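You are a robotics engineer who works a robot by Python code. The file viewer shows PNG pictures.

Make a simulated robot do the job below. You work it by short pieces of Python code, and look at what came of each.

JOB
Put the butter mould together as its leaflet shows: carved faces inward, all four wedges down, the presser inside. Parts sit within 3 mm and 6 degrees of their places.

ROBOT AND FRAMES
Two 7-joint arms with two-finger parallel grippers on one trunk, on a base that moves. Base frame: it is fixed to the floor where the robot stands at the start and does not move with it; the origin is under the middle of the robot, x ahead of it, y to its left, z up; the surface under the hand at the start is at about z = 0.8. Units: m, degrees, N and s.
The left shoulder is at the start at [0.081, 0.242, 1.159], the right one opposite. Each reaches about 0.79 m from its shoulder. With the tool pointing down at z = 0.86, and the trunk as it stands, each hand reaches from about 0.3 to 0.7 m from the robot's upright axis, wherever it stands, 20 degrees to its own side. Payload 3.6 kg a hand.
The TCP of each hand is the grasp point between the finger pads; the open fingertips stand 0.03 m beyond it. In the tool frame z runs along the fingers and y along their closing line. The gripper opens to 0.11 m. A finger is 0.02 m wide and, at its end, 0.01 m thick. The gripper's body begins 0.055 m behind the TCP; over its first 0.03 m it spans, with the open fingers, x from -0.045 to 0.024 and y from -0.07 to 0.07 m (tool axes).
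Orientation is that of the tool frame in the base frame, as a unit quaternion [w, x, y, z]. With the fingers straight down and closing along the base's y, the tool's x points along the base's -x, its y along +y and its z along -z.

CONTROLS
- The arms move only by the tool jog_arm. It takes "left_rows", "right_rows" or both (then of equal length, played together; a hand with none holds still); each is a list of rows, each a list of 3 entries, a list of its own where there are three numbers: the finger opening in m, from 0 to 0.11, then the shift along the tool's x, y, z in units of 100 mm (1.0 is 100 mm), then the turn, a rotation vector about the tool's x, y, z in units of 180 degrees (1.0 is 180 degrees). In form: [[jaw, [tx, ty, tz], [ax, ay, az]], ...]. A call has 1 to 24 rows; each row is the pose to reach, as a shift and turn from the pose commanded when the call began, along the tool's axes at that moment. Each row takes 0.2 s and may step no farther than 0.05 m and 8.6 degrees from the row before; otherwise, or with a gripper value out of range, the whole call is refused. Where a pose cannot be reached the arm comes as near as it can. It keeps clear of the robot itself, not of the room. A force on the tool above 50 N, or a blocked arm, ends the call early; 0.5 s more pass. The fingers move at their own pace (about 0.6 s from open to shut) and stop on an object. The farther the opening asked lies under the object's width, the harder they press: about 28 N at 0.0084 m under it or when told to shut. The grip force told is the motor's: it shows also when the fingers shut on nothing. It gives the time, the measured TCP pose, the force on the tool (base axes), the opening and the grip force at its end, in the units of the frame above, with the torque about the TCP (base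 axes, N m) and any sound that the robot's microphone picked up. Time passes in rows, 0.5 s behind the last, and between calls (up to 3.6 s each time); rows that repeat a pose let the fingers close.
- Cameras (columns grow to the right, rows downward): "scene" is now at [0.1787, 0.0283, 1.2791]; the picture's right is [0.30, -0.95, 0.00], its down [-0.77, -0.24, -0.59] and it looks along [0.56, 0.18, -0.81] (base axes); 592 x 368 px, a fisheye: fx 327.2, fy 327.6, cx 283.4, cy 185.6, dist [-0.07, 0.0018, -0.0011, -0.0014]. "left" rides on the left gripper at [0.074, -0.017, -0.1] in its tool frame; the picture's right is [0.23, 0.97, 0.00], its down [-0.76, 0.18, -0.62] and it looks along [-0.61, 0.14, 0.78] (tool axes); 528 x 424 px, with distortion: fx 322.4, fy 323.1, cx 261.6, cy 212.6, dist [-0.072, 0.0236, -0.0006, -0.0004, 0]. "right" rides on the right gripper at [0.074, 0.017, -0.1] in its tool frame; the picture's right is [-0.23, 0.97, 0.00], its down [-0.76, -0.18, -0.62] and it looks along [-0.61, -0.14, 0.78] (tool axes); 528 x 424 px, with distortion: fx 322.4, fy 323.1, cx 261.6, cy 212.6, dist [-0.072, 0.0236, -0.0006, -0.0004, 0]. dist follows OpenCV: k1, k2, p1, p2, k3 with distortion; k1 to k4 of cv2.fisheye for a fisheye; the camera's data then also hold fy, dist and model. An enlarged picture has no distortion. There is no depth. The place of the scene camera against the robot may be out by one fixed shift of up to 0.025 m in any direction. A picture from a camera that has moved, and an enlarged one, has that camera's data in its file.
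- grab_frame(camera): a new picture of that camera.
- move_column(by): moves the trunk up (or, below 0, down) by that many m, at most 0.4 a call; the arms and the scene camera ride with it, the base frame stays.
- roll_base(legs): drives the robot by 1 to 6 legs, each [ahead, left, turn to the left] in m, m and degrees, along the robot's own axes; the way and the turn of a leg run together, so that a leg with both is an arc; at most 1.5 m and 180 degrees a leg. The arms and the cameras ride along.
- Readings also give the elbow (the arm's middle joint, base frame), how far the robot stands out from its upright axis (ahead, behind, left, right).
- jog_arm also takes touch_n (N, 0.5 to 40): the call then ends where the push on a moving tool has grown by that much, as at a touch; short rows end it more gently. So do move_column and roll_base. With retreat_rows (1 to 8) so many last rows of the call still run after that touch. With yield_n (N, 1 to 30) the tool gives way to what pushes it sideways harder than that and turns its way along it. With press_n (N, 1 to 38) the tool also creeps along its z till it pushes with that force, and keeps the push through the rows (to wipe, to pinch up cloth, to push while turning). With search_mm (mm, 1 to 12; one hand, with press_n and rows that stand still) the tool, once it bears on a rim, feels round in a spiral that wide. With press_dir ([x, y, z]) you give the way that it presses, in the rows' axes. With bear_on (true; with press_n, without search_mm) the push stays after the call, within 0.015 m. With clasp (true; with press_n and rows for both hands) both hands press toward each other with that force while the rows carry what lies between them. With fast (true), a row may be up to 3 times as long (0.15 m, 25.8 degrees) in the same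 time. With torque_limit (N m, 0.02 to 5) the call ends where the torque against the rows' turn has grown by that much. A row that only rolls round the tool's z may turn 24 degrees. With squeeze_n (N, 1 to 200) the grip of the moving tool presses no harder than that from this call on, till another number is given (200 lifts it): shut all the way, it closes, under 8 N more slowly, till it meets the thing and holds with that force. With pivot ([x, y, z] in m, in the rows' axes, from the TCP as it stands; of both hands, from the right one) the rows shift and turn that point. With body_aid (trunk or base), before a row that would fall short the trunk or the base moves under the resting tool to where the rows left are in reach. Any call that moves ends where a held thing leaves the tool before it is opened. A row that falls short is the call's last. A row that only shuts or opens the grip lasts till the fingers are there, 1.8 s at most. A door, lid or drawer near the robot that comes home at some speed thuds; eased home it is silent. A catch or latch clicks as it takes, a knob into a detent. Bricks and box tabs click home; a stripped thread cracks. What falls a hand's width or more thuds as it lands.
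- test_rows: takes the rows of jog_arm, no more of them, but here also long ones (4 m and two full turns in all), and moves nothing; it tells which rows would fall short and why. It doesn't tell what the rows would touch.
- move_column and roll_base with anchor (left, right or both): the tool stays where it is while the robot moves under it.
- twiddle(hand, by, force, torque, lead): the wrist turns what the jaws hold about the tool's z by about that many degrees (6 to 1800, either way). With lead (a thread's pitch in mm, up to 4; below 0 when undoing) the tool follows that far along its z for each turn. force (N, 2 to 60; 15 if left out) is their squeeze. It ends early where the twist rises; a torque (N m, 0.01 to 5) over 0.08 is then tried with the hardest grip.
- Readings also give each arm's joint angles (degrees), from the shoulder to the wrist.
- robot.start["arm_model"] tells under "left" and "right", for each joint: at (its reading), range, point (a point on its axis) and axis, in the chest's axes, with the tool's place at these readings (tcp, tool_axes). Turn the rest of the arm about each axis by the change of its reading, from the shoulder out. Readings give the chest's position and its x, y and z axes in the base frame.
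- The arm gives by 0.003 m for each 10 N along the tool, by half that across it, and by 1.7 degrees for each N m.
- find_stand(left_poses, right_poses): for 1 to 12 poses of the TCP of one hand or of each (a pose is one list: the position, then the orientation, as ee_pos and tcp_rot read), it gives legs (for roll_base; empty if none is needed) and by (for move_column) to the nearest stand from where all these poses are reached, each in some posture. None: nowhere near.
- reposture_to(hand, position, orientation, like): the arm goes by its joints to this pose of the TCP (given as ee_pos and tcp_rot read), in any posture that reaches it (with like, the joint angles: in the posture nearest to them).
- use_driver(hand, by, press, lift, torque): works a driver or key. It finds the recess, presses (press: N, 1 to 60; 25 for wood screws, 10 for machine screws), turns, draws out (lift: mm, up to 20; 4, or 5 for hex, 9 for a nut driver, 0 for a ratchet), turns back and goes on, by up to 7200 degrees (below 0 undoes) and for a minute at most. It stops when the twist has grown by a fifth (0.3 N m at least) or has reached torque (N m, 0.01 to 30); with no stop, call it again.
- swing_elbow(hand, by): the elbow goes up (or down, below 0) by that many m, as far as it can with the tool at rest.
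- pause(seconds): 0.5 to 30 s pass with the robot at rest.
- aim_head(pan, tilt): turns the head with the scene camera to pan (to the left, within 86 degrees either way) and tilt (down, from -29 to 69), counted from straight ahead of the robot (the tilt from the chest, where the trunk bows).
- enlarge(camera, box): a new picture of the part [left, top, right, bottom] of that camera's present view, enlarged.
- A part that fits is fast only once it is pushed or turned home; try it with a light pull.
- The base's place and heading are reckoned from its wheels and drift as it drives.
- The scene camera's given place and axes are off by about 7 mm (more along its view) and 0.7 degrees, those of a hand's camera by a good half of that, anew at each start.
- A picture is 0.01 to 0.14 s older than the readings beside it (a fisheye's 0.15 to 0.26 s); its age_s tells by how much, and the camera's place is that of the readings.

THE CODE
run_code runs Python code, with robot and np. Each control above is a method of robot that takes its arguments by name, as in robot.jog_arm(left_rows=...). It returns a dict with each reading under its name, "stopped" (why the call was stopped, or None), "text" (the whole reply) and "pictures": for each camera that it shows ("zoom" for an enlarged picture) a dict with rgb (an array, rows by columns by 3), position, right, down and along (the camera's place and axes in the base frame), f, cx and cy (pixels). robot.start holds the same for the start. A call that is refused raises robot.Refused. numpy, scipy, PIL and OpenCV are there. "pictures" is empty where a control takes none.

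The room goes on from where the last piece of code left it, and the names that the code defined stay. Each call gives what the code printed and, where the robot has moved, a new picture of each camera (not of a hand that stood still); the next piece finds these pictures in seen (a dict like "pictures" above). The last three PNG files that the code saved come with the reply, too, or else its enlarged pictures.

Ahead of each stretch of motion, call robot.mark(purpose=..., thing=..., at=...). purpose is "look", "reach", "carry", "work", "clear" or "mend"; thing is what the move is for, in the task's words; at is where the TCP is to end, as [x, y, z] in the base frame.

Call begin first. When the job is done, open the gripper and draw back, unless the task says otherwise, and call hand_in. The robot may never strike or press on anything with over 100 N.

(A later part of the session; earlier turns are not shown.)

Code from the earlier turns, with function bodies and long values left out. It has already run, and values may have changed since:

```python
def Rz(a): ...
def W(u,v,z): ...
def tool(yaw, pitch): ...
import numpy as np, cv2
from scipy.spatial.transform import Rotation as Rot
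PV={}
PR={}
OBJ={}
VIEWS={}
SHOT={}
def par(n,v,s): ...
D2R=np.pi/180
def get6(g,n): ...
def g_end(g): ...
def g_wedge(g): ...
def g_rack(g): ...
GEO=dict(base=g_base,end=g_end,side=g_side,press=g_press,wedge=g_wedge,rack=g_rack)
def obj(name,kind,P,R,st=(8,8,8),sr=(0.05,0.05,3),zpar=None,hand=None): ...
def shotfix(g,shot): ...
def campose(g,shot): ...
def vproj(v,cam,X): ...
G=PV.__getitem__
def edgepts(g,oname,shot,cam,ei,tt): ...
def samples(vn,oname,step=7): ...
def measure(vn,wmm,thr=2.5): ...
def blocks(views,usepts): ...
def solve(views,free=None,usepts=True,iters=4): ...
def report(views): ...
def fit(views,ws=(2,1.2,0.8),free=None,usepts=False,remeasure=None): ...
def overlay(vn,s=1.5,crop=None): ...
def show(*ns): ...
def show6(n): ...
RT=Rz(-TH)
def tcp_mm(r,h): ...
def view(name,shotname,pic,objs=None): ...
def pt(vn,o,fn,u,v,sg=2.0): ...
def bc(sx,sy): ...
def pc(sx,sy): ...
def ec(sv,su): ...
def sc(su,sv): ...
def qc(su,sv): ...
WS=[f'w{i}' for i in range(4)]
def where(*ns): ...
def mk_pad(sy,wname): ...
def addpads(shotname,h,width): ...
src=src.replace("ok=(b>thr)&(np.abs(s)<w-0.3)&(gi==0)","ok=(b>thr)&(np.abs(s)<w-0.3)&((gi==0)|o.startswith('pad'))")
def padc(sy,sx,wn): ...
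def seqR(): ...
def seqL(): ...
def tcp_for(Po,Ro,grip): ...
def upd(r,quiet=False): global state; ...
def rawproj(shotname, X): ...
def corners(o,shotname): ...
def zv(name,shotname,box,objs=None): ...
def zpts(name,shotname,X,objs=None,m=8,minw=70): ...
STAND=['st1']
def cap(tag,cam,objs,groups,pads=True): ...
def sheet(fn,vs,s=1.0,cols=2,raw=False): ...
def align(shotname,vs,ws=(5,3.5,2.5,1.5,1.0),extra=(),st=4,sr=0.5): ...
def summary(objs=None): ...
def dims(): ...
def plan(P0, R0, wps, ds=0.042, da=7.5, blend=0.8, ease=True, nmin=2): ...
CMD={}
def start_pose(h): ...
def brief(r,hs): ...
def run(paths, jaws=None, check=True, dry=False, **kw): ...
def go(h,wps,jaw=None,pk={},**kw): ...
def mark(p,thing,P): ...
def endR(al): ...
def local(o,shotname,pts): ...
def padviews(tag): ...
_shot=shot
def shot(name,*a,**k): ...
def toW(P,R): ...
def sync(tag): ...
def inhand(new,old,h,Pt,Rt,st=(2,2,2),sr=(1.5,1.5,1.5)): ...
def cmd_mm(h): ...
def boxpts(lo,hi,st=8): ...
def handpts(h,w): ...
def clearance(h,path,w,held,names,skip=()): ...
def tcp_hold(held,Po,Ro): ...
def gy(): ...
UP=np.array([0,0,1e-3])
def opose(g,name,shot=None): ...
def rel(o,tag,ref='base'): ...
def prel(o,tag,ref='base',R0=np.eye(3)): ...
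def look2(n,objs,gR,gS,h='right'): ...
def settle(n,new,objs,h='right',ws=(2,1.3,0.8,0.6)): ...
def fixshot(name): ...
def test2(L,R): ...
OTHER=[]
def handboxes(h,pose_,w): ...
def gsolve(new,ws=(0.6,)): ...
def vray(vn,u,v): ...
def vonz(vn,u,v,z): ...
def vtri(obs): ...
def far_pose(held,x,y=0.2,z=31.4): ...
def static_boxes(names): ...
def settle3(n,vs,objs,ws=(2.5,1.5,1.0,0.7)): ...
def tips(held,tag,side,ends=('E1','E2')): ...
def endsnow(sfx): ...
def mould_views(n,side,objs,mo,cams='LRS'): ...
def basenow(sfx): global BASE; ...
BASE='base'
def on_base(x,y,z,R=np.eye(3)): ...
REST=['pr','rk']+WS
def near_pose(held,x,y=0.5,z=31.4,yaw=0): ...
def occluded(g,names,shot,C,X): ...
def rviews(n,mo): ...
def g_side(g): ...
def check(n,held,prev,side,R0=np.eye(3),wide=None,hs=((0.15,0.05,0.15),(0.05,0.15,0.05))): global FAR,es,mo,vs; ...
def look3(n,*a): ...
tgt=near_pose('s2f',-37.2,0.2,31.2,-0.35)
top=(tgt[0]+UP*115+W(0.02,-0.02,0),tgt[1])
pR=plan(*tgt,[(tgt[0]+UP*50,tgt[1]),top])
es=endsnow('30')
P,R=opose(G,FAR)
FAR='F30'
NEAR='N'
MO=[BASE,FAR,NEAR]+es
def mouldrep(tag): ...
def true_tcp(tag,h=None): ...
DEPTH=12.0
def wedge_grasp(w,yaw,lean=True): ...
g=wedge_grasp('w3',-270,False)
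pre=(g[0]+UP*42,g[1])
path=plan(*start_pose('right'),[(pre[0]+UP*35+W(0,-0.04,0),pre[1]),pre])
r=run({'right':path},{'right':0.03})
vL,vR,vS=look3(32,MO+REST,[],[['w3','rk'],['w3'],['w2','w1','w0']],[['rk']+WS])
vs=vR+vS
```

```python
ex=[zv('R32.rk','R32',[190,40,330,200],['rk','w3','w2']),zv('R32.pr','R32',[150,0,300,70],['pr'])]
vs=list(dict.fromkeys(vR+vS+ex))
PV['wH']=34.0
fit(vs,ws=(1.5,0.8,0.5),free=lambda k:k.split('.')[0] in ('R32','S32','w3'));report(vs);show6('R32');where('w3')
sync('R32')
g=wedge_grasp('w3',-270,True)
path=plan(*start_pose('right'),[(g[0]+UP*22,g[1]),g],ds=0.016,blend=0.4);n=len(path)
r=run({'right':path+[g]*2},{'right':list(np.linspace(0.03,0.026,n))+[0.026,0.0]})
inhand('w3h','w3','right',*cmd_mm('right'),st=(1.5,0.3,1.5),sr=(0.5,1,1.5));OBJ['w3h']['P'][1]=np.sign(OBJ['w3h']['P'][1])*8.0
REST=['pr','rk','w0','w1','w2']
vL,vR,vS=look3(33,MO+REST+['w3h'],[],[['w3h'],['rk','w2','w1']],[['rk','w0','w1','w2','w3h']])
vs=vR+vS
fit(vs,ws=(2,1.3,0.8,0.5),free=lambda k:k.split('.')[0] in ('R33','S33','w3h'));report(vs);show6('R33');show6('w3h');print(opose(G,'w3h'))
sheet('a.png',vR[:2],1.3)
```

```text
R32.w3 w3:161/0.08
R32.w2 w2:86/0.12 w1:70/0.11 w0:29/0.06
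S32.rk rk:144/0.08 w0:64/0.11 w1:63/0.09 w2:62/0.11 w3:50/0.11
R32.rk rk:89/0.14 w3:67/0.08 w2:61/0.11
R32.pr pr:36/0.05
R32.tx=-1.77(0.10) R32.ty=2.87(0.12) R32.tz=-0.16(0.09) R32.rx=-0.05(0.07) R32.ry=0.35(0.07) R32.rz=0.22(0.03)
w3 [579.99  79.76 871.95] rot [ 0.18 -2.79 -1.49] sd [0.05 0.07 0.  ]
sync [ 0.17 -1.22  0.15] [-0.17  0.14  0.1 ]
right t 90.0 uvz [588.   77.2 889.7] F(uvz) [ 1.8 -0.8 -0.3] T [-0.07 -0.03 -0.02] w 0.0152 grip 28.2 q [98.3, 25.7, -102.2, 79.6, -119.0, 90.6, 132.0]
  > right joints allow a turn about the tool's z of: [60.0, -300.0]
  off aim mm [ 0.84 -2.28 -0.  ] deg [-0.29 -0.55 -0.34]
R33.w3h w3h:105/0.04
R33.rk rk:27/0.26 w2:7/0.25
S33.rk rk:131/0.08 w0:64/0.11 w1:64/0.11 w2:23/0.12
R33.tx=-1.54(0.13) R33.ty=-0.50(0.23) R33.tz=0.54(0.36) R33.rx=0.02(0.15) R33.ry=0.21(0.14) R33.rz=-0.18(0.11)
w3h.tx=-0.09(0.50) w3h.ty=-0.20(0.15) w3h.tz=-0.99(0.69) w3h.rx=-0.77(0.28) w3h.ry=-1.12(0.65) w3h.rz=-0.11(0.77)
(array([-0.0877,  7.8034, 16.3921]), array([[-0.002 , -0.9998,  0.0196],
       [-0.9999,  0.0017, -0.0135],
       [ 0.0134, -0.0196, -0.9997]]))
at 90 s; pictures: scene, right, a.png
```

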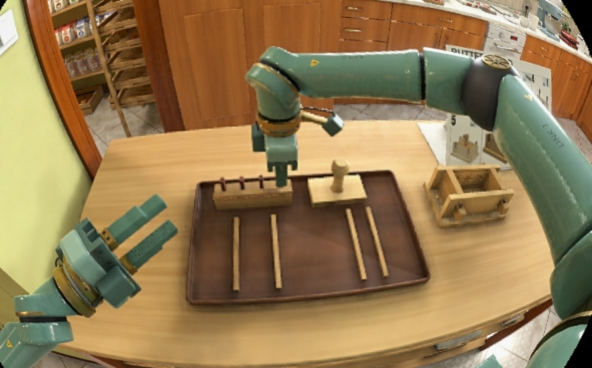

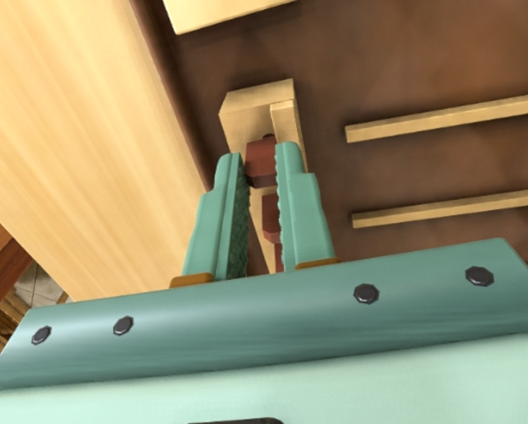

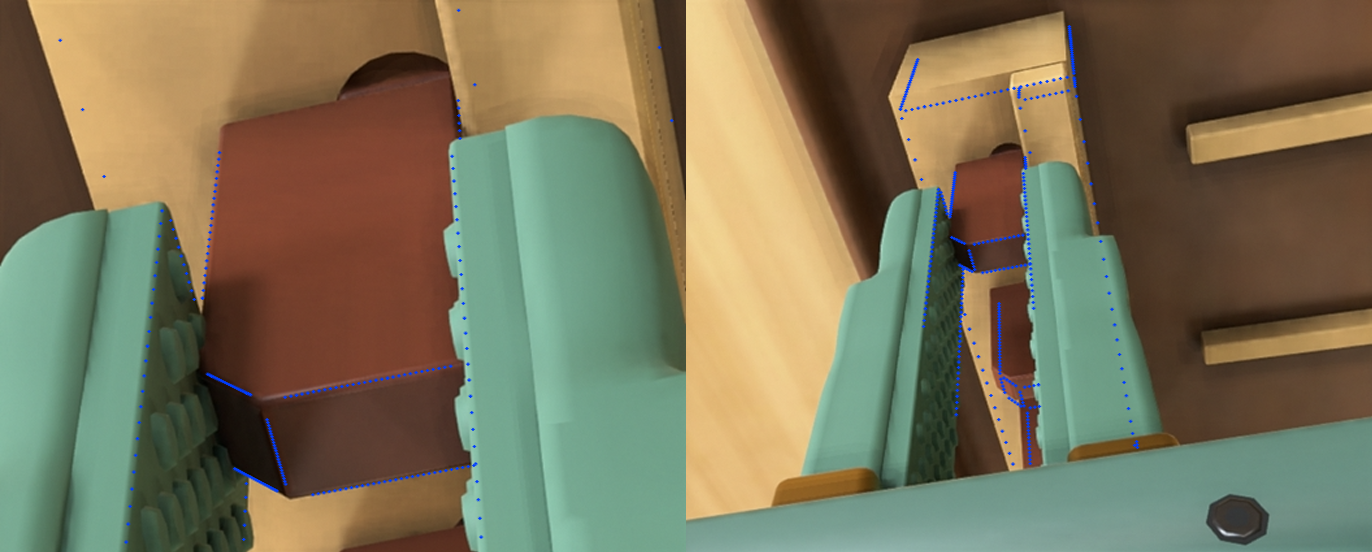

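```python
for t in 'SL':
    for k in ('tx','ty','tz','rx','ry','rz'): par(f'st2{t}.{k}',PV['st2.'+k],{'tz':0.5,'rx':0.05,'ry':0.05}.get(k,PR['st2.'+k][1]))
for s in SHOT:
    if SHOT[s]['stand']=='st2' and s[0] in 'SL': SHOT[s]['stand']='st2'+s[0]
_look3b=look3
def shot(name,cam,pic,r,objs,mount=None,stand=None):
    if stand=='st2' and cam!='right': stand='st2'+cam[0].upper()
    _shot(name,cam,pic,r,objs,mount=mount,stand=stand);fixshot(name)
for k in 'xyz': PV['R33.t'+k]=PV['R32.t'+k];PV['R33.r'+k]=PV['R32.r'+k]
VIEWS['R33.rk']['meas']={}
VS2=[v for v in VIEWS if VIEWS[v]['shot'][1:3] in ('31','32','33') and 'meas' in VIEWS[v]]
fr=lambda k:k.split('.')[0] in ['st2','st2S','st2L','w3h']+[f'{t}{n}' for t in 'LRS' for n in (31,32,33)]
solve([v for v in VS2 if v[:3]!='R33'],fr,False)
for k in 'xyz': PV['R33.t'+k]=0;PV['R33.r'+k]=0
fit(VS2,ws=(2,1.3,0.8,0.5),free=fr,remeasure=vs)
report(vs)
for s in ('st2','st2S','R31','R32','R33','w3h'): show6(s)
print(opose(G,'w3h'),opose(G,'w3h','R33')[0])
sheet('a.png',vR[:2],1.3)
```

```text
R33.w3h w3h:102/0.04
R33.rk rk:64/0.11 w2:29/0.14 w1:7/0.12
S33.rk rk:129/0.09 w0:64/0.12 w1:64/0.11 w2:23/0.09 w3h:1/0.27
st2.tx=0.16(0.32) st2.ty=0.85(0.90) st2.tz=0.00(-1.00) st2.rx=0.00(-1.00) st2.ry=0.00(-1.00) st2.rz=0.19(0.08)
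st2S.tx=1.78(0.47) st2S.ty=1.29(0.41) st2S.tz=-0.18(0.27) st2S.rx=0.09(0.02) st2S.ry=0.02(0.03) st2S.rz=0.07(0.02)
R31.tx=0.32(0.38) R31.ty=-0.09(0.35) R31.tz=0.41(0.31) R31.rx=-0.00(0.09) R31.ry=-0.01(0.10) R31.rz=-0.05(0.08)
R32.tx=0.29(0.32) R32.ty=-0.06(0.32) R32.tz=-0.22(0.09) R32.rx=-0.11(0.05) R32.ry=0.31(0.05) R32.rz=0.06(0.08)
R33.tx=-0.61(0.32) R33.ty=0.16(0.33) R33.tz=0.04(0.21) R33.rx=0.04(0.13) R33.ry=0.11(0.11) R33.rz=-0.11(0.09)
w3h.tx=0.71(0.37) w3h.ty=0.00(0.13) w3h.tz=-2.14(0.53) w3h.rx=-1.01(0.28) w3h.ry=-0.60(0.59) w3h.rz=-0.72(0.70)
(array([ 0.7053,  8.0012, 15.2368]), array([[-0.0126, -0.9999,  0.0104],
       [-0.9998,  0.0125, -0.0176],
       [ 0.0175, -0.0106, -0.9998]])) [579.9802  79.664  874.0384]
at 90 s; pictures: a.png
```

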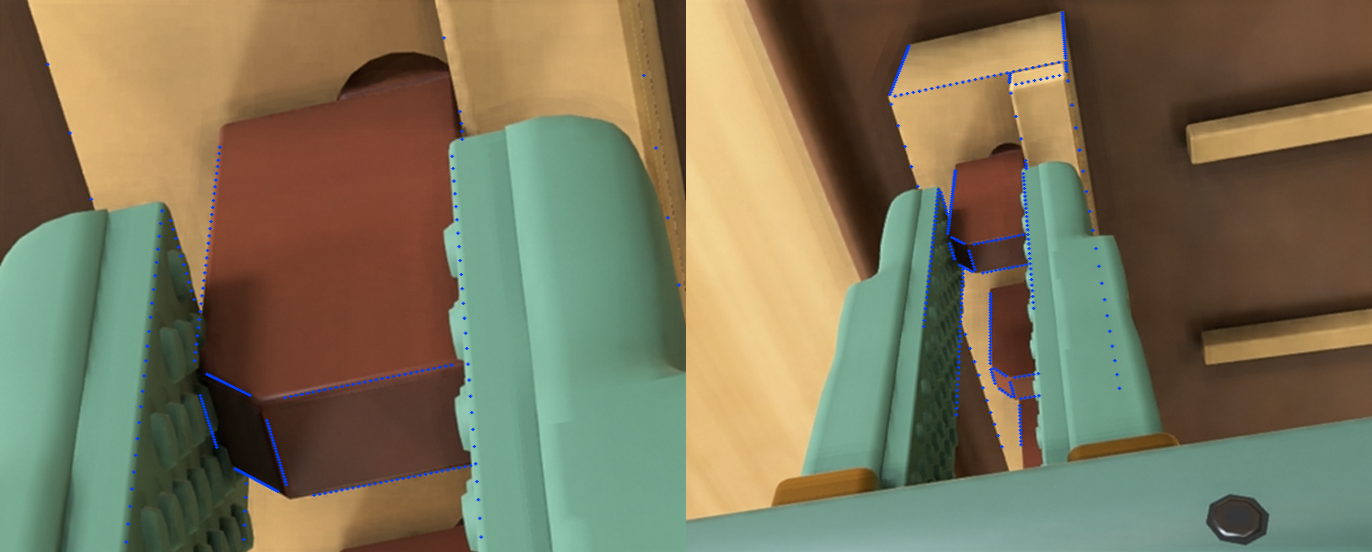

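```python
par('pinL',30,4);par('pinW',8,1.5);par('pinW2',6,2);par('pinT',7,1)
def g_wedge(g):
    w,t,h,c,d=g('wW'),g('wT')/2,g('wH'),g('wC'),g('wD');E=[];s=0.7071
    for sy in (-1,1):
        y=sy*t
        E+=[[0,y,-h,0,y,0,-1,0,0,0,sy,0],[0,y,0,w-c,y,0,0,0,1,0,sy,0],[w-c,y,0,w,y,-d,s,0,s,0,sy,0],[w,y,-d,w,y,-h,1,0,0,0,sy,0]]
    E+=[[0,-t,0,0,t,0,-1,0,0,0,0,1],[w,-t,-d,w,t,-d,1,0,0,s,0,s],[w-c,-t,0,w-c,t,0,0,0,1,s,0,s]]
    for sy in (-1,1): E+=[[g('pinW')+0.5,sy*t,-h,w,sy*t,-h,0,0,-1,0,sy,0]]
    return E,[([0,-t,-h],[w-c,t,0]),([0,-t,-h],[w,t,-d]),([0.5,-t+0.5,-h-g('pinL')],[6,t-0.5,-h])]
GEO['wedge']=g_wedge;par('wH',34.5,1.5)
PV['w3h.tz']=-0.1;PV['w3h.tx']=-0.3
sync('R33')
def wedge_pose(held,e,side,up,dx=0,dy=0):
    P,R=opose(G,e);Rw=R@Rz(0 if side>0 else 180)
    return tcp_hold(held,P+R@np.array([side*(44.2+dx),dy,PV['tH']/2+PV['wH']+up]),Rw)
def carry_wedge(held,e,side,turn,hover=42):
    P0,R0=start_pose('right');pre=wedge_pose(held,e,side,hover)
    ax=-R0[:,2];a=(P0+ax*0.02,R0);b=(P0+ax*0.035+UP*25,R0)
    Rm=Rz(turn/2)@Rot.from_matrix([R0,Rz(-turn)@pre[1]]).mean().as_matrix()
    mid=((P0+pre[0])/2,Rm);mid[0][2]=0.99
    c=(pre[0]+UP*38,pre[1])
    path=plan(P0,R0,[a],ds=0.012,ease=False)+plan(*a,[b,mid,c,pre],da=8.0,blend=0.5)
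    return path,pre
path,pre=carry_wedge('w3h',es[0],-1,180)
print([int(round(p[0][2]*1000)) for p in path]);clearance('right',path[4:],0.016,'w3h',MO+REST)
```

```text
sync [ 0.03  0.64 -0.02] [-0.26 -0.31 -0.3 ]
[900, 910, 930, 952, 955, 959, 962, 966, 969, 973, 976, 980, 984, 987, 990, 990, 990, 990, 990, 990, 990, 989, 989, 989, 989, 986, 966, 951]
rows 24 clear: [('held/N', (1.2, 23)), ('held/E130', (12.0, 23)), ('held/pr', (13.2, 5)), ('held/rk', (28.3, 0))]
at 90 s; pictures: none, as the robot has not moved
```

```python
P0,R0=start_pose('right');ax=-R0[:,2]
mark('carry','first wedge',wedge_pose('w3h',es[0],-1,0)[0])
r=run({'right':[(P0+ax*d,R0) for d in (0.006,0.018,0.036,0.052,0.06)]})
inhand('w3g','w3h','right',np.zeros(3),np.eye(3),st=(0.7,0.2,0.7),sr=(0.7,1.5,1.0))
vL,vR,vS=look3(34,MO+REST+['w3g'],[],[['w3g'],['rk','w2','w1']],[['w3g'],['rk','w0','w1','w2']])
def wzoom(tag,held,nm='w',minw=50): return zpts(f'{tag}.{nm}',tag,local(held,tag,[[0,0,0],[16,0,-5],[0,0,-68],[16,0,-36]]),[held],minw=minw)
vR[0]=wzoom('R34','w3g');vS[0]=wzoom('S34','w3g');zL=wzoom('L34','w3g')
fit(vR+vS,ws=(2,1.3,0.8,0.5),free=lambda k:k.split('.')[0] in ('R34','S34','w3g') or k=='wH');report(vR+vS);show6('w3g');show('wH');print(opose(G,'w3g'))
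sheet('a.png',[vR[0],vS[0]],1.3);sheet('b.png',[vR[0],vS[0]],1.3,raw=True)
```

```text
right t 91.5 uvz [583.8  78.3 948.4] F(uvz) [0.7 0.7 0.6] T [ 0.02  0.03 -0.04] w 0.0152 grip 28.1 q [104.7, 26.9, -101.1, 82.5, -116.9, 96.7, 130.1]
  > right joints allow a turn about the tool's z of: [60.0, -300.0]
  off aim mm [-0.1  -1.95 -1.2 ] deg [ 0.06 -0.18 -0.04]
R34.w w3g:82/0.09
R34.rk rk:85/0.11 w1:16/0.25
S34.w w3g:11/0.20
S34.rk rk:143/0.13 w0:68/0.16 w1:67/0.09 w2:64/0.11
w3g.tx=0.26(0.23) w3g.ty=-0.17(0.10) w3g.tz=-0.75(0.34) w3g.rx=0.28(0.24) w3g.ry=0.99(0.36) w3g.rz=-0.14(0.55)
wH=34.69(0.31)
(array([-0.0449,  7.827 , 16.5272]), array([[-0.0148, -0.9999, -0.007 ],
       [-0.9998,  0.0149, -0.0127],
       [ 0.0128,  0.0068, -0.9999]]))
at 91 s; pictures: scene, right, a.png, b.png
```

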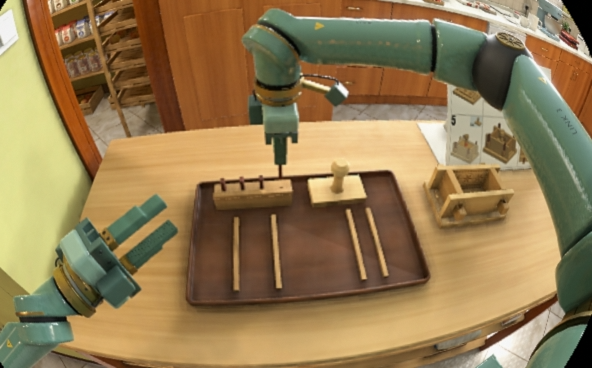

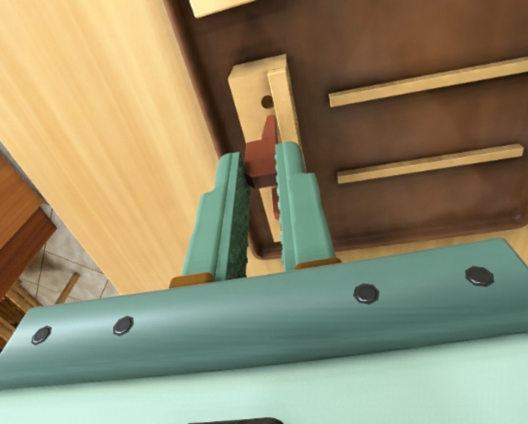

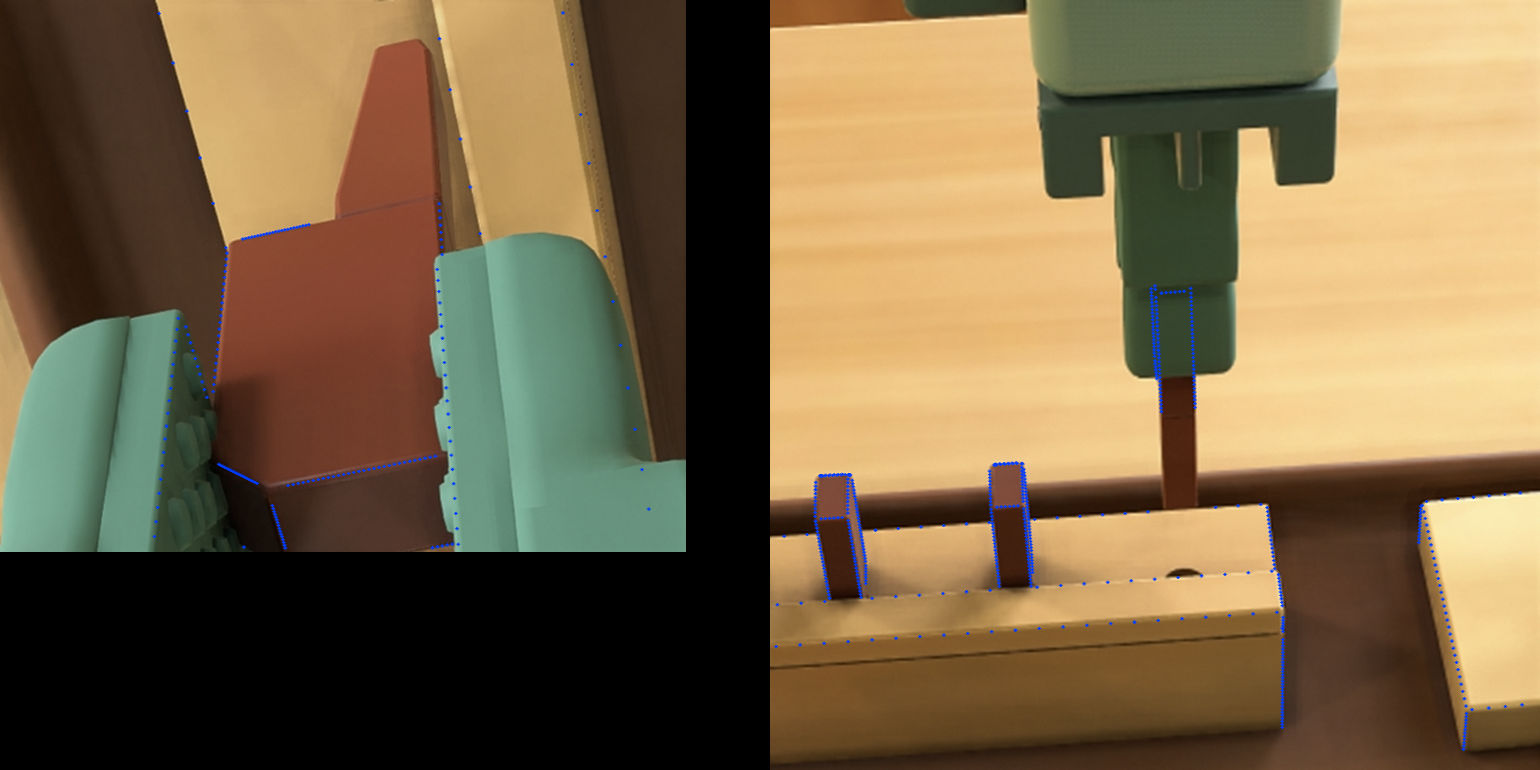

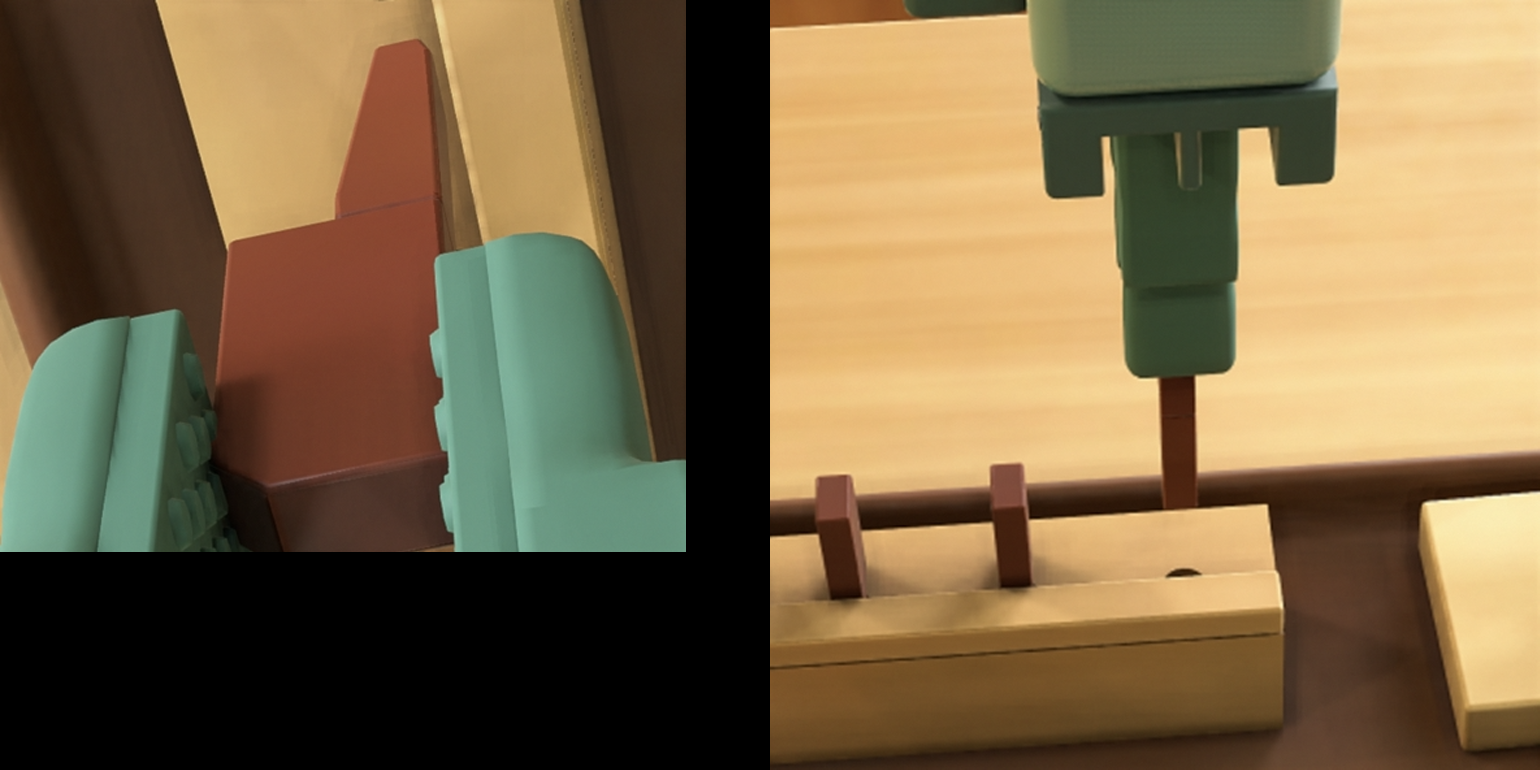

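```python
par('pinL',32,3);par('pinW',8.2,1.0);par('pinW2',4.5,1.5);par('pinB',0,0.5)
def g_wedge(g):
    w,t,h,c,d=g('wW'),g('wT')/2,g('wH'),g('wC'),g('wD');E=[];s=0.7071;a,b,L,k=g('pinW'),g('pinW2'),g('pinL'),g('pinB')
    for sy in (-1,1):
        y=sy*t
        E+=[[0,y,-h,0,y,0,-1,0,0,0,sy,0],[0,y,0,w-c,y,0,0,0,1,0,sy,0],[w-c,y,0,w,y,-d,s,0,s,0,sy,0],[w,y,-d,w,y,-h,1,0,0,0,sy,0]]
    E+=[[0,-t,0,0,t,0,-1,0,0,0,0,1],[w,-t,-d,w,t,-d,1,0,0,s,0,s],[w-c,-t,0,w-c,t,0,0,0,1,s,0,s]]
    for sy in (-1,1): E+=[[a+0.5,sy*t,-h,w,sy*t,-h,0,0,-1,0,sy,0]]
    for sy in (-1,1):
        y=sy*t;E+=[[0,y,-h,k,y,-h-L,-1,0,0,0,sy,0],[a,y,-h,b,y,-h-L,0.994,0,-0.11,0,sy,0],[k,y,-h-L,b,y,-h-L,0,0,-1,0,sy,0]]
    E+=[[k,-t,-h-L,k,t,-h-L,-1,0,0,0,0,-1],[b,-t,-h-L,b,t,-h-L,1,0,0,0,0,-1],[w,-t,-h,w,t,-h,1,0,0,0,0,-1]]
    return E,[([0,-t,-h],[w-c,t,0]),([0,-t,-h],[w,t,-d]),([0.3,-t,-h-L],[b-0.3,t,-h]),([0.3,-t,-h-L/2],[(a+b)/2-0.3,t,-h])]
GEO['wedge']=g_wedge
fit(vR+vS,ws=(2,1.3,0.8,0.5),free=lambda k:k.split('.')[0] in ('R34','S34','w3g') or k in('wH','pinL','pinW','pinW2','pinB'));report(vR+vS);show6('w3g');show('wH','pinL','pinW','pinW2','pinB');print(opose(G,'w3g'))
sheet('a.png',[vR[0],vS[0]],1.3)
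sync('R34')
def carry_wedge(held,e,side,turn,hover=40,dx=5):
    P0,R0=start_pose('right');pre=wedge_pose(held,e,side,hover,dx=dx)
    Rm=Rz(turn/2)@Rot.from_matrix([R0,Rz(-turn)@pre[1]]).mean().as_matrix()
    mid=(P0*0.55+pre[0]*0.45+W(-0.012,0,0),Rm);mid[0][2]=0.995
    c=(pre[0]+UP*36+W(side*0.003,0,0),pre[1])
    return plan(P0,R0,[mid,c,pre],da=8.45 if turn else 8,blend=0.5,ease=not turn),pre
path,pre=carry_wedge('w3g',es[0],-1,180)
print([int(round(p[0][2]*1000)) for p in path]);clearance('right',path,0.016,'w3g',MO+REST)
```

```text
R34.w w3g:182/0.07
R34.rk rk:85/0.13 w1:17/0.20
S34.w w3g:65/0.16
S34.rk rk:146/0.12 w0:68/0.16 w1:68/0.10 w2:64/0.10
w3g.tx=0.39(0.19) w3g.ty=-0.17(0.10) w3g.tz=-1.04(0.29) w3g.rx=0.23(0.21) w3g.ry=0.85(0.19) w3g.rz=0.51(0.46)
wH=34.56(0.21) pinL=29.45(0.34) pinW=8.44(0.16) pinW2=4.98(0.21) pinB=-0.48(0.17)
(array([ 0.0914,  7.8289, 16.2458]), array([[-0.0035, -1.    , -0.0043],
       [-0.9999,  0.0036, -0.0136],
       [ 0.0136,  0.0043, -0.9999]]))
sync [ 0.05  0.2  -1.1 ] [-0.12  0.07 -0.06]
[953, 957, 961, 965, 970, 974, 978, 982, 986, 991, 994, 994, 993, 992, 991, 990, 989, 988, 987, 986, 985, 980, 948]
rows 23 clear: [('held/N', (6.0, 22)), ('held/E130', (10.5, 22)), ('held/pr', (19.3, 5)), ('held/rk', (27.4, 0))]
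at 91 s; pictures: a.png
```

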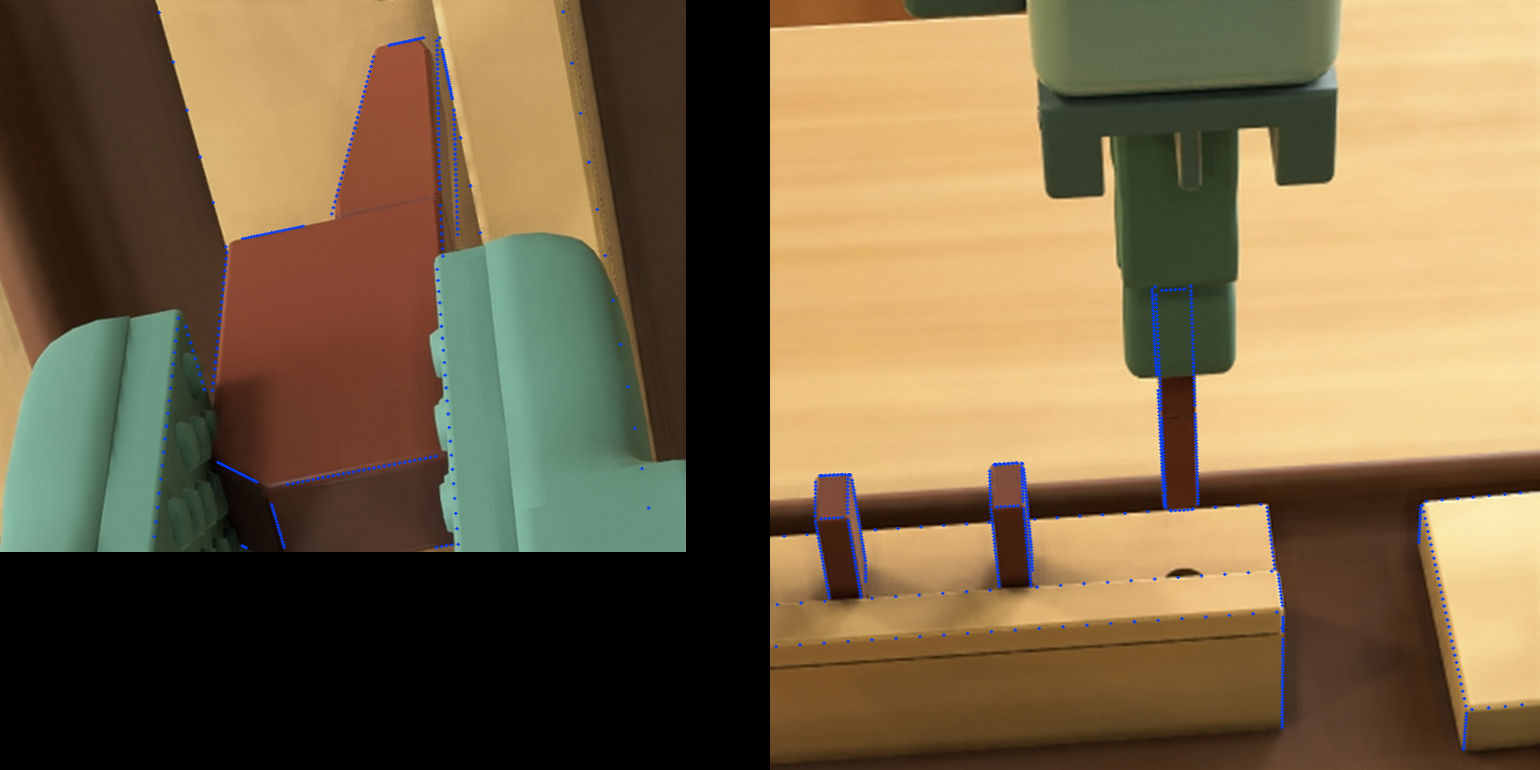

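```python
s3=src[src.index('def measure'):src.index('def blocks')]
s3=s3.replace("gr=np.linalg.norm(prof[:,2:]-prof[:,:-2],axis=2);","gr=np.linalg.norm(prof[:,2:]-prof[:,:-2],axis=2)\n        if OBJ[o]['kind']=='wedge':\n            ch=100*np.log((prof[...,0]+8)/(prof[...,1]+8));gr=np.where(sil[:,None],0.35*gr+1.5*np.abs(ch[:,2:]-ch[:,:-2]),gr)\n        ")
exec(s3);par('pinB',0.8,0.5)
fit(vR+vS,ws=(1.0,0.6,0.5),free=lambda k:k.split('.')[0] in ('R34','S34','w3g') or k in('wH','pinL','pinW','pinW2','pinB'));report(vR+vS);show6('w3g');show('wH','pinL','pinW','pinW2','pinB')
def carry_wedge(held,e,side,turn,hover=39,dx=4.5):
    P0,R0=start_pose('right');pre=wedge_pose(held,e,side,hover,dx=dx)
    Rm=Rz(turn/2)@Rot.from_matrix([R0,Rz(-turn)@pre[1]]).mean().as_matrix()
    mid=(P0*0.55+pre[0]*0.45+W(-0.012,0,0),Rm);mid[0][2]=0.995
    c=(pre[0]+UP*24+W(side*0.001,0,0),pre[1])
    return plan(P0,R0,[mid,c],da=8.45 if turn else 8,blend=1.0,ease=not turn)+[(pre[0]+UP*9,pre[1]),pre],pre
path,pre=carry_wedge('w3g',es[0],-1,180)
clearance('right',path,0.016,'w3g',MO+REST)
r=run({'right':path})
def wcheck(n,held,prev,e,side,hs=((0.3,0.1,0.3),(0.3,0.5,0.5)),wide=(3,2,1.3,0.8,0.5),parts=True,dims_=False):
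    global vs
    inhand(held,prev,'right',np.zeros(3),np.eye(3),st=hs[0],sr=hs[1]);objs=MO+REST+[held]
    look3(n,objs,[],[],[]);mo=MO[1:]+[held]+[w for w in REST if w[0]=='K'];vs=[]
    for t,m in (('R',50),('S',36),('L',40)):
        tag=f'{t}{n}';pts=np.vstack([local(held,tag,[[0,0,-20],[16,0,-20],[0,0,-66]]),local(e,tag,[[side*68,8,11],[side*68,-8,11],[side*40,8,11],[side*40,-8,11]])])
        vs.append(zpts(f'{tag}.w',tag,pts,mo,minw=m,m=4))
    vs.append(zv(f'R{n}.all',f'R{n}',[40,0,480,300],mo))
    for t in 'SL': vs.append(zpts(f'{t}{n}.m',f'{t}{n}',np.vstack([corners(o,f'{t}{n}') for o in MO]),mo))
    vs=[v for v in vs if v];tags=[f'{t}{n}' for t in 'LRS']
    fit(vs,ws=wide[:2],free=lambda k:k.split('.')[0] in tags)
    fit(vs,ws=wide[1:],free=lambda k:k.split('.')[0] in tags+[held]+(MO[1:] if parts else []) or (dims_ and k in('wH','pinL','pinW','pinW2','pinB')));report(vs[:3])
    wrep(n,held,e,side)
def wrep(n,held,e,side):
    p,r_=rel(held,f'R{n}',e);tip=p+r_@np.array([0,0,-PV['wH']-PV['pinL']]);sh=p+r_@np.array([0,0,-PV['wH']])
    print('tip: back at %.2f  y %.2f  above tenon %.2f | shoulder: back %.2f y %.2f above %.2f'%(side*tip[0],tip[1],tip[2]-PV['tH']/2,side*sh[0],sh[1],sh[2]-PV['tH']/2),'deg',np.round(Rot.from_matrix(r_@Rz(0 if side>0 else 180).T).as_rotvec()/D2R,2))
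    bd=FAR if side>0 else NEAR;pb,rb=rel(bd,f'R{n}',e);q=pb+rb@np.array([-6,(rb.T@(-pb))[1],0]);print('board face at %.2f'%(side*q[0]),'hole to %.2f'%PV['hOut'])
wcheck(35,'w3a','w3g',es[0],-1,dims_=True);show6('R35');show6('w3a');show('wH','pinL','pinW','pinW2','pinB')
sheet('a.png',vs[:3],0.95,3)
```

```text
R34.w w3g:147/0.11
R34.rk rk:84/0.15 w1:16/0.25
S34.w w3g:61/0.16
S34.rk rk:146/0.15 w0:67/0.17 w1:67/0.13 w2:63/0.15
w3g.tx=-0.08(0.19) w3g.ty=-0.20(0.10) w3g.tz=-0.38(0.31) w3g.rx=0.54(0.22) w3g.ry=1.34(0.19) w3g.rz=0.91(0.52)
wH=34.17(0.22) pinL=29.14(0.37) pinW=8.28(0.16) pinW2=4.59(0.22) pinB=1.25(0.29)
rows 24 clear: [('held/N', (5.5, 23)), ('held/E130', (9.9, 23)), ('held/pr', (19.4, 5)), ('held/rk', (27.5, 0))]
right t 96.6 uvz [ 473.8 -260.7  945.7] F(uvz) [ 0.5  0.6 -0.8] T [ 0.   -0.02 -0.02] w 0.0152 grip 28.1 q [129.1, 87.0, -125.0, 114.1, -122.7, 102.3, -80.1]
  > right joints allow a turn about the tool's z of: [250.0, -90.0]
  off aim mm [-0.13 -2.87 -1.65] deg [ 0.47 -0.04  0.07]
R35.w N:8/0.26 E130:132/0.10 w3a:122/0.06
S35.w F30:64/0.12 N:105/0.13 E130:169/0.12 w3a:52/0.10
L35.w N:81/0.06 E130:119/0.10 E230:88/0.07 w3a:76/0.07
tip: back at 48.17  y -0.65  above tenon 6.85 | shoulder: back 48.19 y -0.50 above 37.29 deg [-0.29 -0.04 -0.99]
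board face at 43.75 hole to 53.31
R35.tx=-0.10(0.24) R35.ty=-0.37(0.21) R35.tz=0.28(0.13) R35.rx=-0.26(0.07) R35.ry=0.15(0.06) R35.rz=-0.31(0.05)
w3a.tx=0.03(0.13) w3a.ty=0.11(0.07) w3a.tz=-0.00(0.19) w3a.rx=-0.14(0.15) w3a.ry=-0.49(0.13) w3a.rz=0.86(0.32)
wH=34.39(0.21) pinL=30.44(0.19) pinW=8.46(0.10) pinW2=5.03(0.13) pinB=0.80(0.16)
at 97 s; pictures: scene, right, a.png
```

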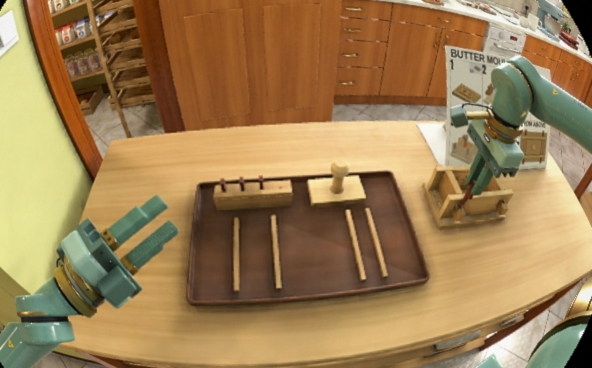

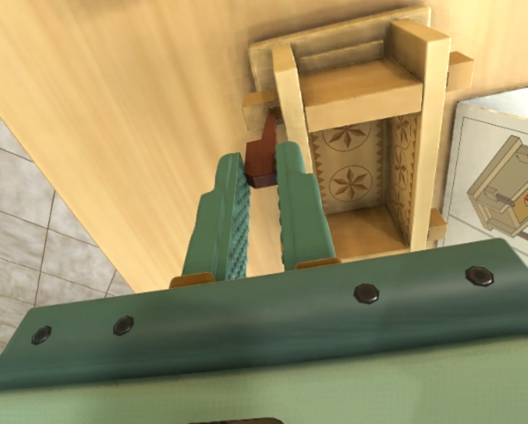

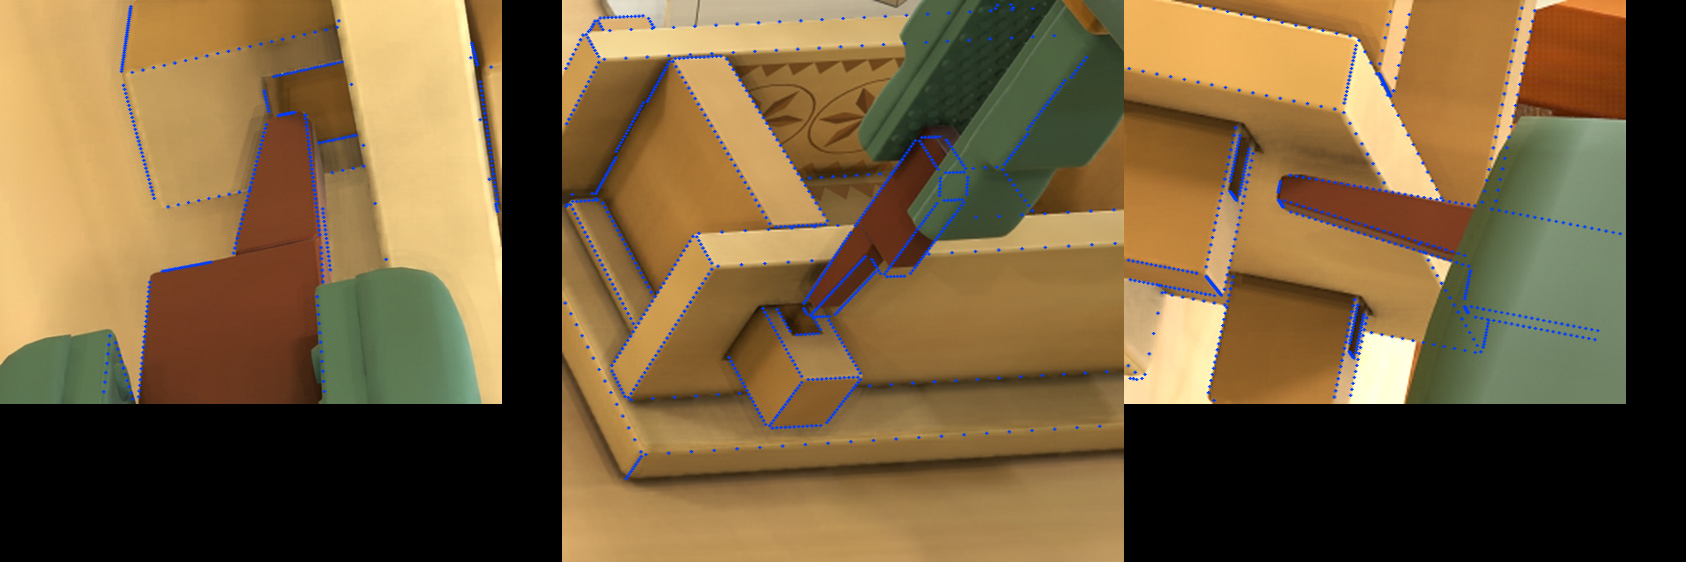

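```python
sync('R35')
def wp(held,e,side,tip_up,back,dy=0): return wedge_pose(held,e,side,PV['pinL']+tip_up,dx=back-44.2,dy=dy)
r=run({'right':[wp('w3a',es[0],-1,4.5,46),wp('w3a',es[0],-1,2.5,45.4),wp('w3a',es[0],-1,1.8,45.3)]})
wcheck(36,'w3b','w3a',es[0],-1,hs=((0.15,0.05,0.15),(0.15,0.2,0.3)),dims_=True);show('wH','pinL','pinW','pinW2','pinB')
sheet('a.png',vs[:3],0.95,3,raw=True)
```

```text
sync [ 0.77 -0.73 -1.48] [ 0.21  0.1  -0.09]
right t 97.4 uvz [ 478.3 -260.   940.9] F(uvz) [ 0.   0.1 -0.8] T [-0.01 -0.02  0.  ] w 0.0152 grip 28.0 q [129.0, 86.6, -125.1, 113.4, -122.2, 101.6, -81.1]
  > right joints allow a turn about the tool's z of: [250.0, -90.0]
  off aim mm [ 0.71 -1.43  0.07] deg [-0.02 -0.16  0.15]
R36.w N:5/0.08 E130:117/0.18 w3b:120/0.10
S36.w F30:66/0.13 N:101/0.11 E130:149/0.11 w3b:74/0.18
L36.w N:83/0.07 E130:121/0.06 E230:87/0.09 w3b:106/0.12
tip: back at 44.79  y -1.00  above tenon 2.04 | shoulder: back 44.81 y -1.04 above 32.15 deg [ 0.07 -0.04  0.23]
board face at 43.82 hole to 53.31
wH=34.88(0.14) pinL=30.10(0.08) pinW=8.35(0.09) pinW2=4.81(0.10) pinB=0.70(0.13)
at 97 s; pictures: scene, right, a.png
```

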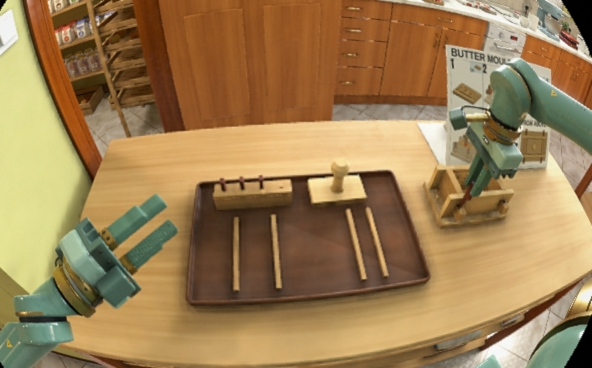

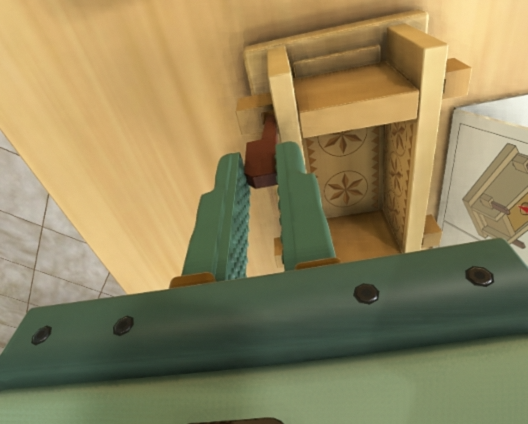

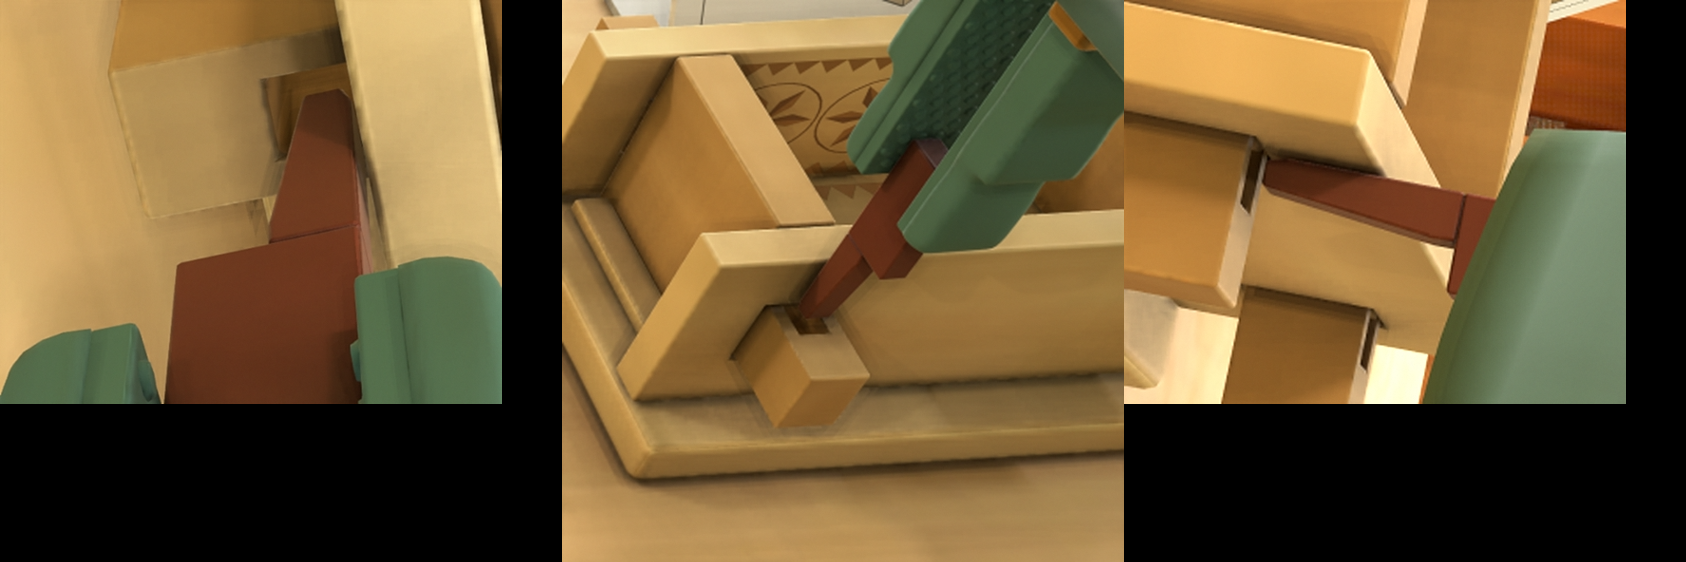

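```python
par('wH',34.95,0.15);par('pinL',30.05,0.15);par('pinB',0.6,0.2)
sync('R36')
mark('work','first wedge',wedge_pose('w3b',es[0],-1,0)[0])
r=run({'right':[wp('w3b',es[0],-1,u,45.0,0.1) for u in (1.8,1.0,-1,-3.5,-6,-8)]},touch_n=2.5)
wcheck(37,'w3c','w3b',es[0],-1,hs=((0.15,0.05,0.15),(0.15,0.7,0.3)))
sheet('a.png',vs[:3],0.95,3,raw=True)
```

```text
sync [ 0.71 -0.75  0.4 ] [ 0.04 -0.24  0.31]
right t 98.9 uvz [ 476.7 -258.9  931.1] F(uvz) [0.6 0.  0.1] T [ 0.02  0.   -0.04] w 0.0152 grip 28.2 q [127.5, 86.2, -125.6, 113.4, -121.9, 99.1, -79.6]
  > right joints allow a turn about the tool's z of: [250.0, -90.0]
  off aim mm [-1.44 -0.8  -0.1 ] deg [0.01 0.04 0.08]
R37.w N:3/0.28 E130:101/0.11 w3c:105/0.06
S37.w F30:63/0.17 N:96/0.12 E130:151/0.12 w3c:57/0.10
L37.w N:78/0.10 E130:133/0.06 E230:87/0.06 w3c:105/0.11
tip: back at 45.08  y 0.16  above tenon -8.22 | shoulder: back 45.01 y 0.09 above 21.83 deg [0.13 0.14 0.77]
board face at 43.80 hole to 53.31
at 99 s; pictures: scene, right, a.png
```

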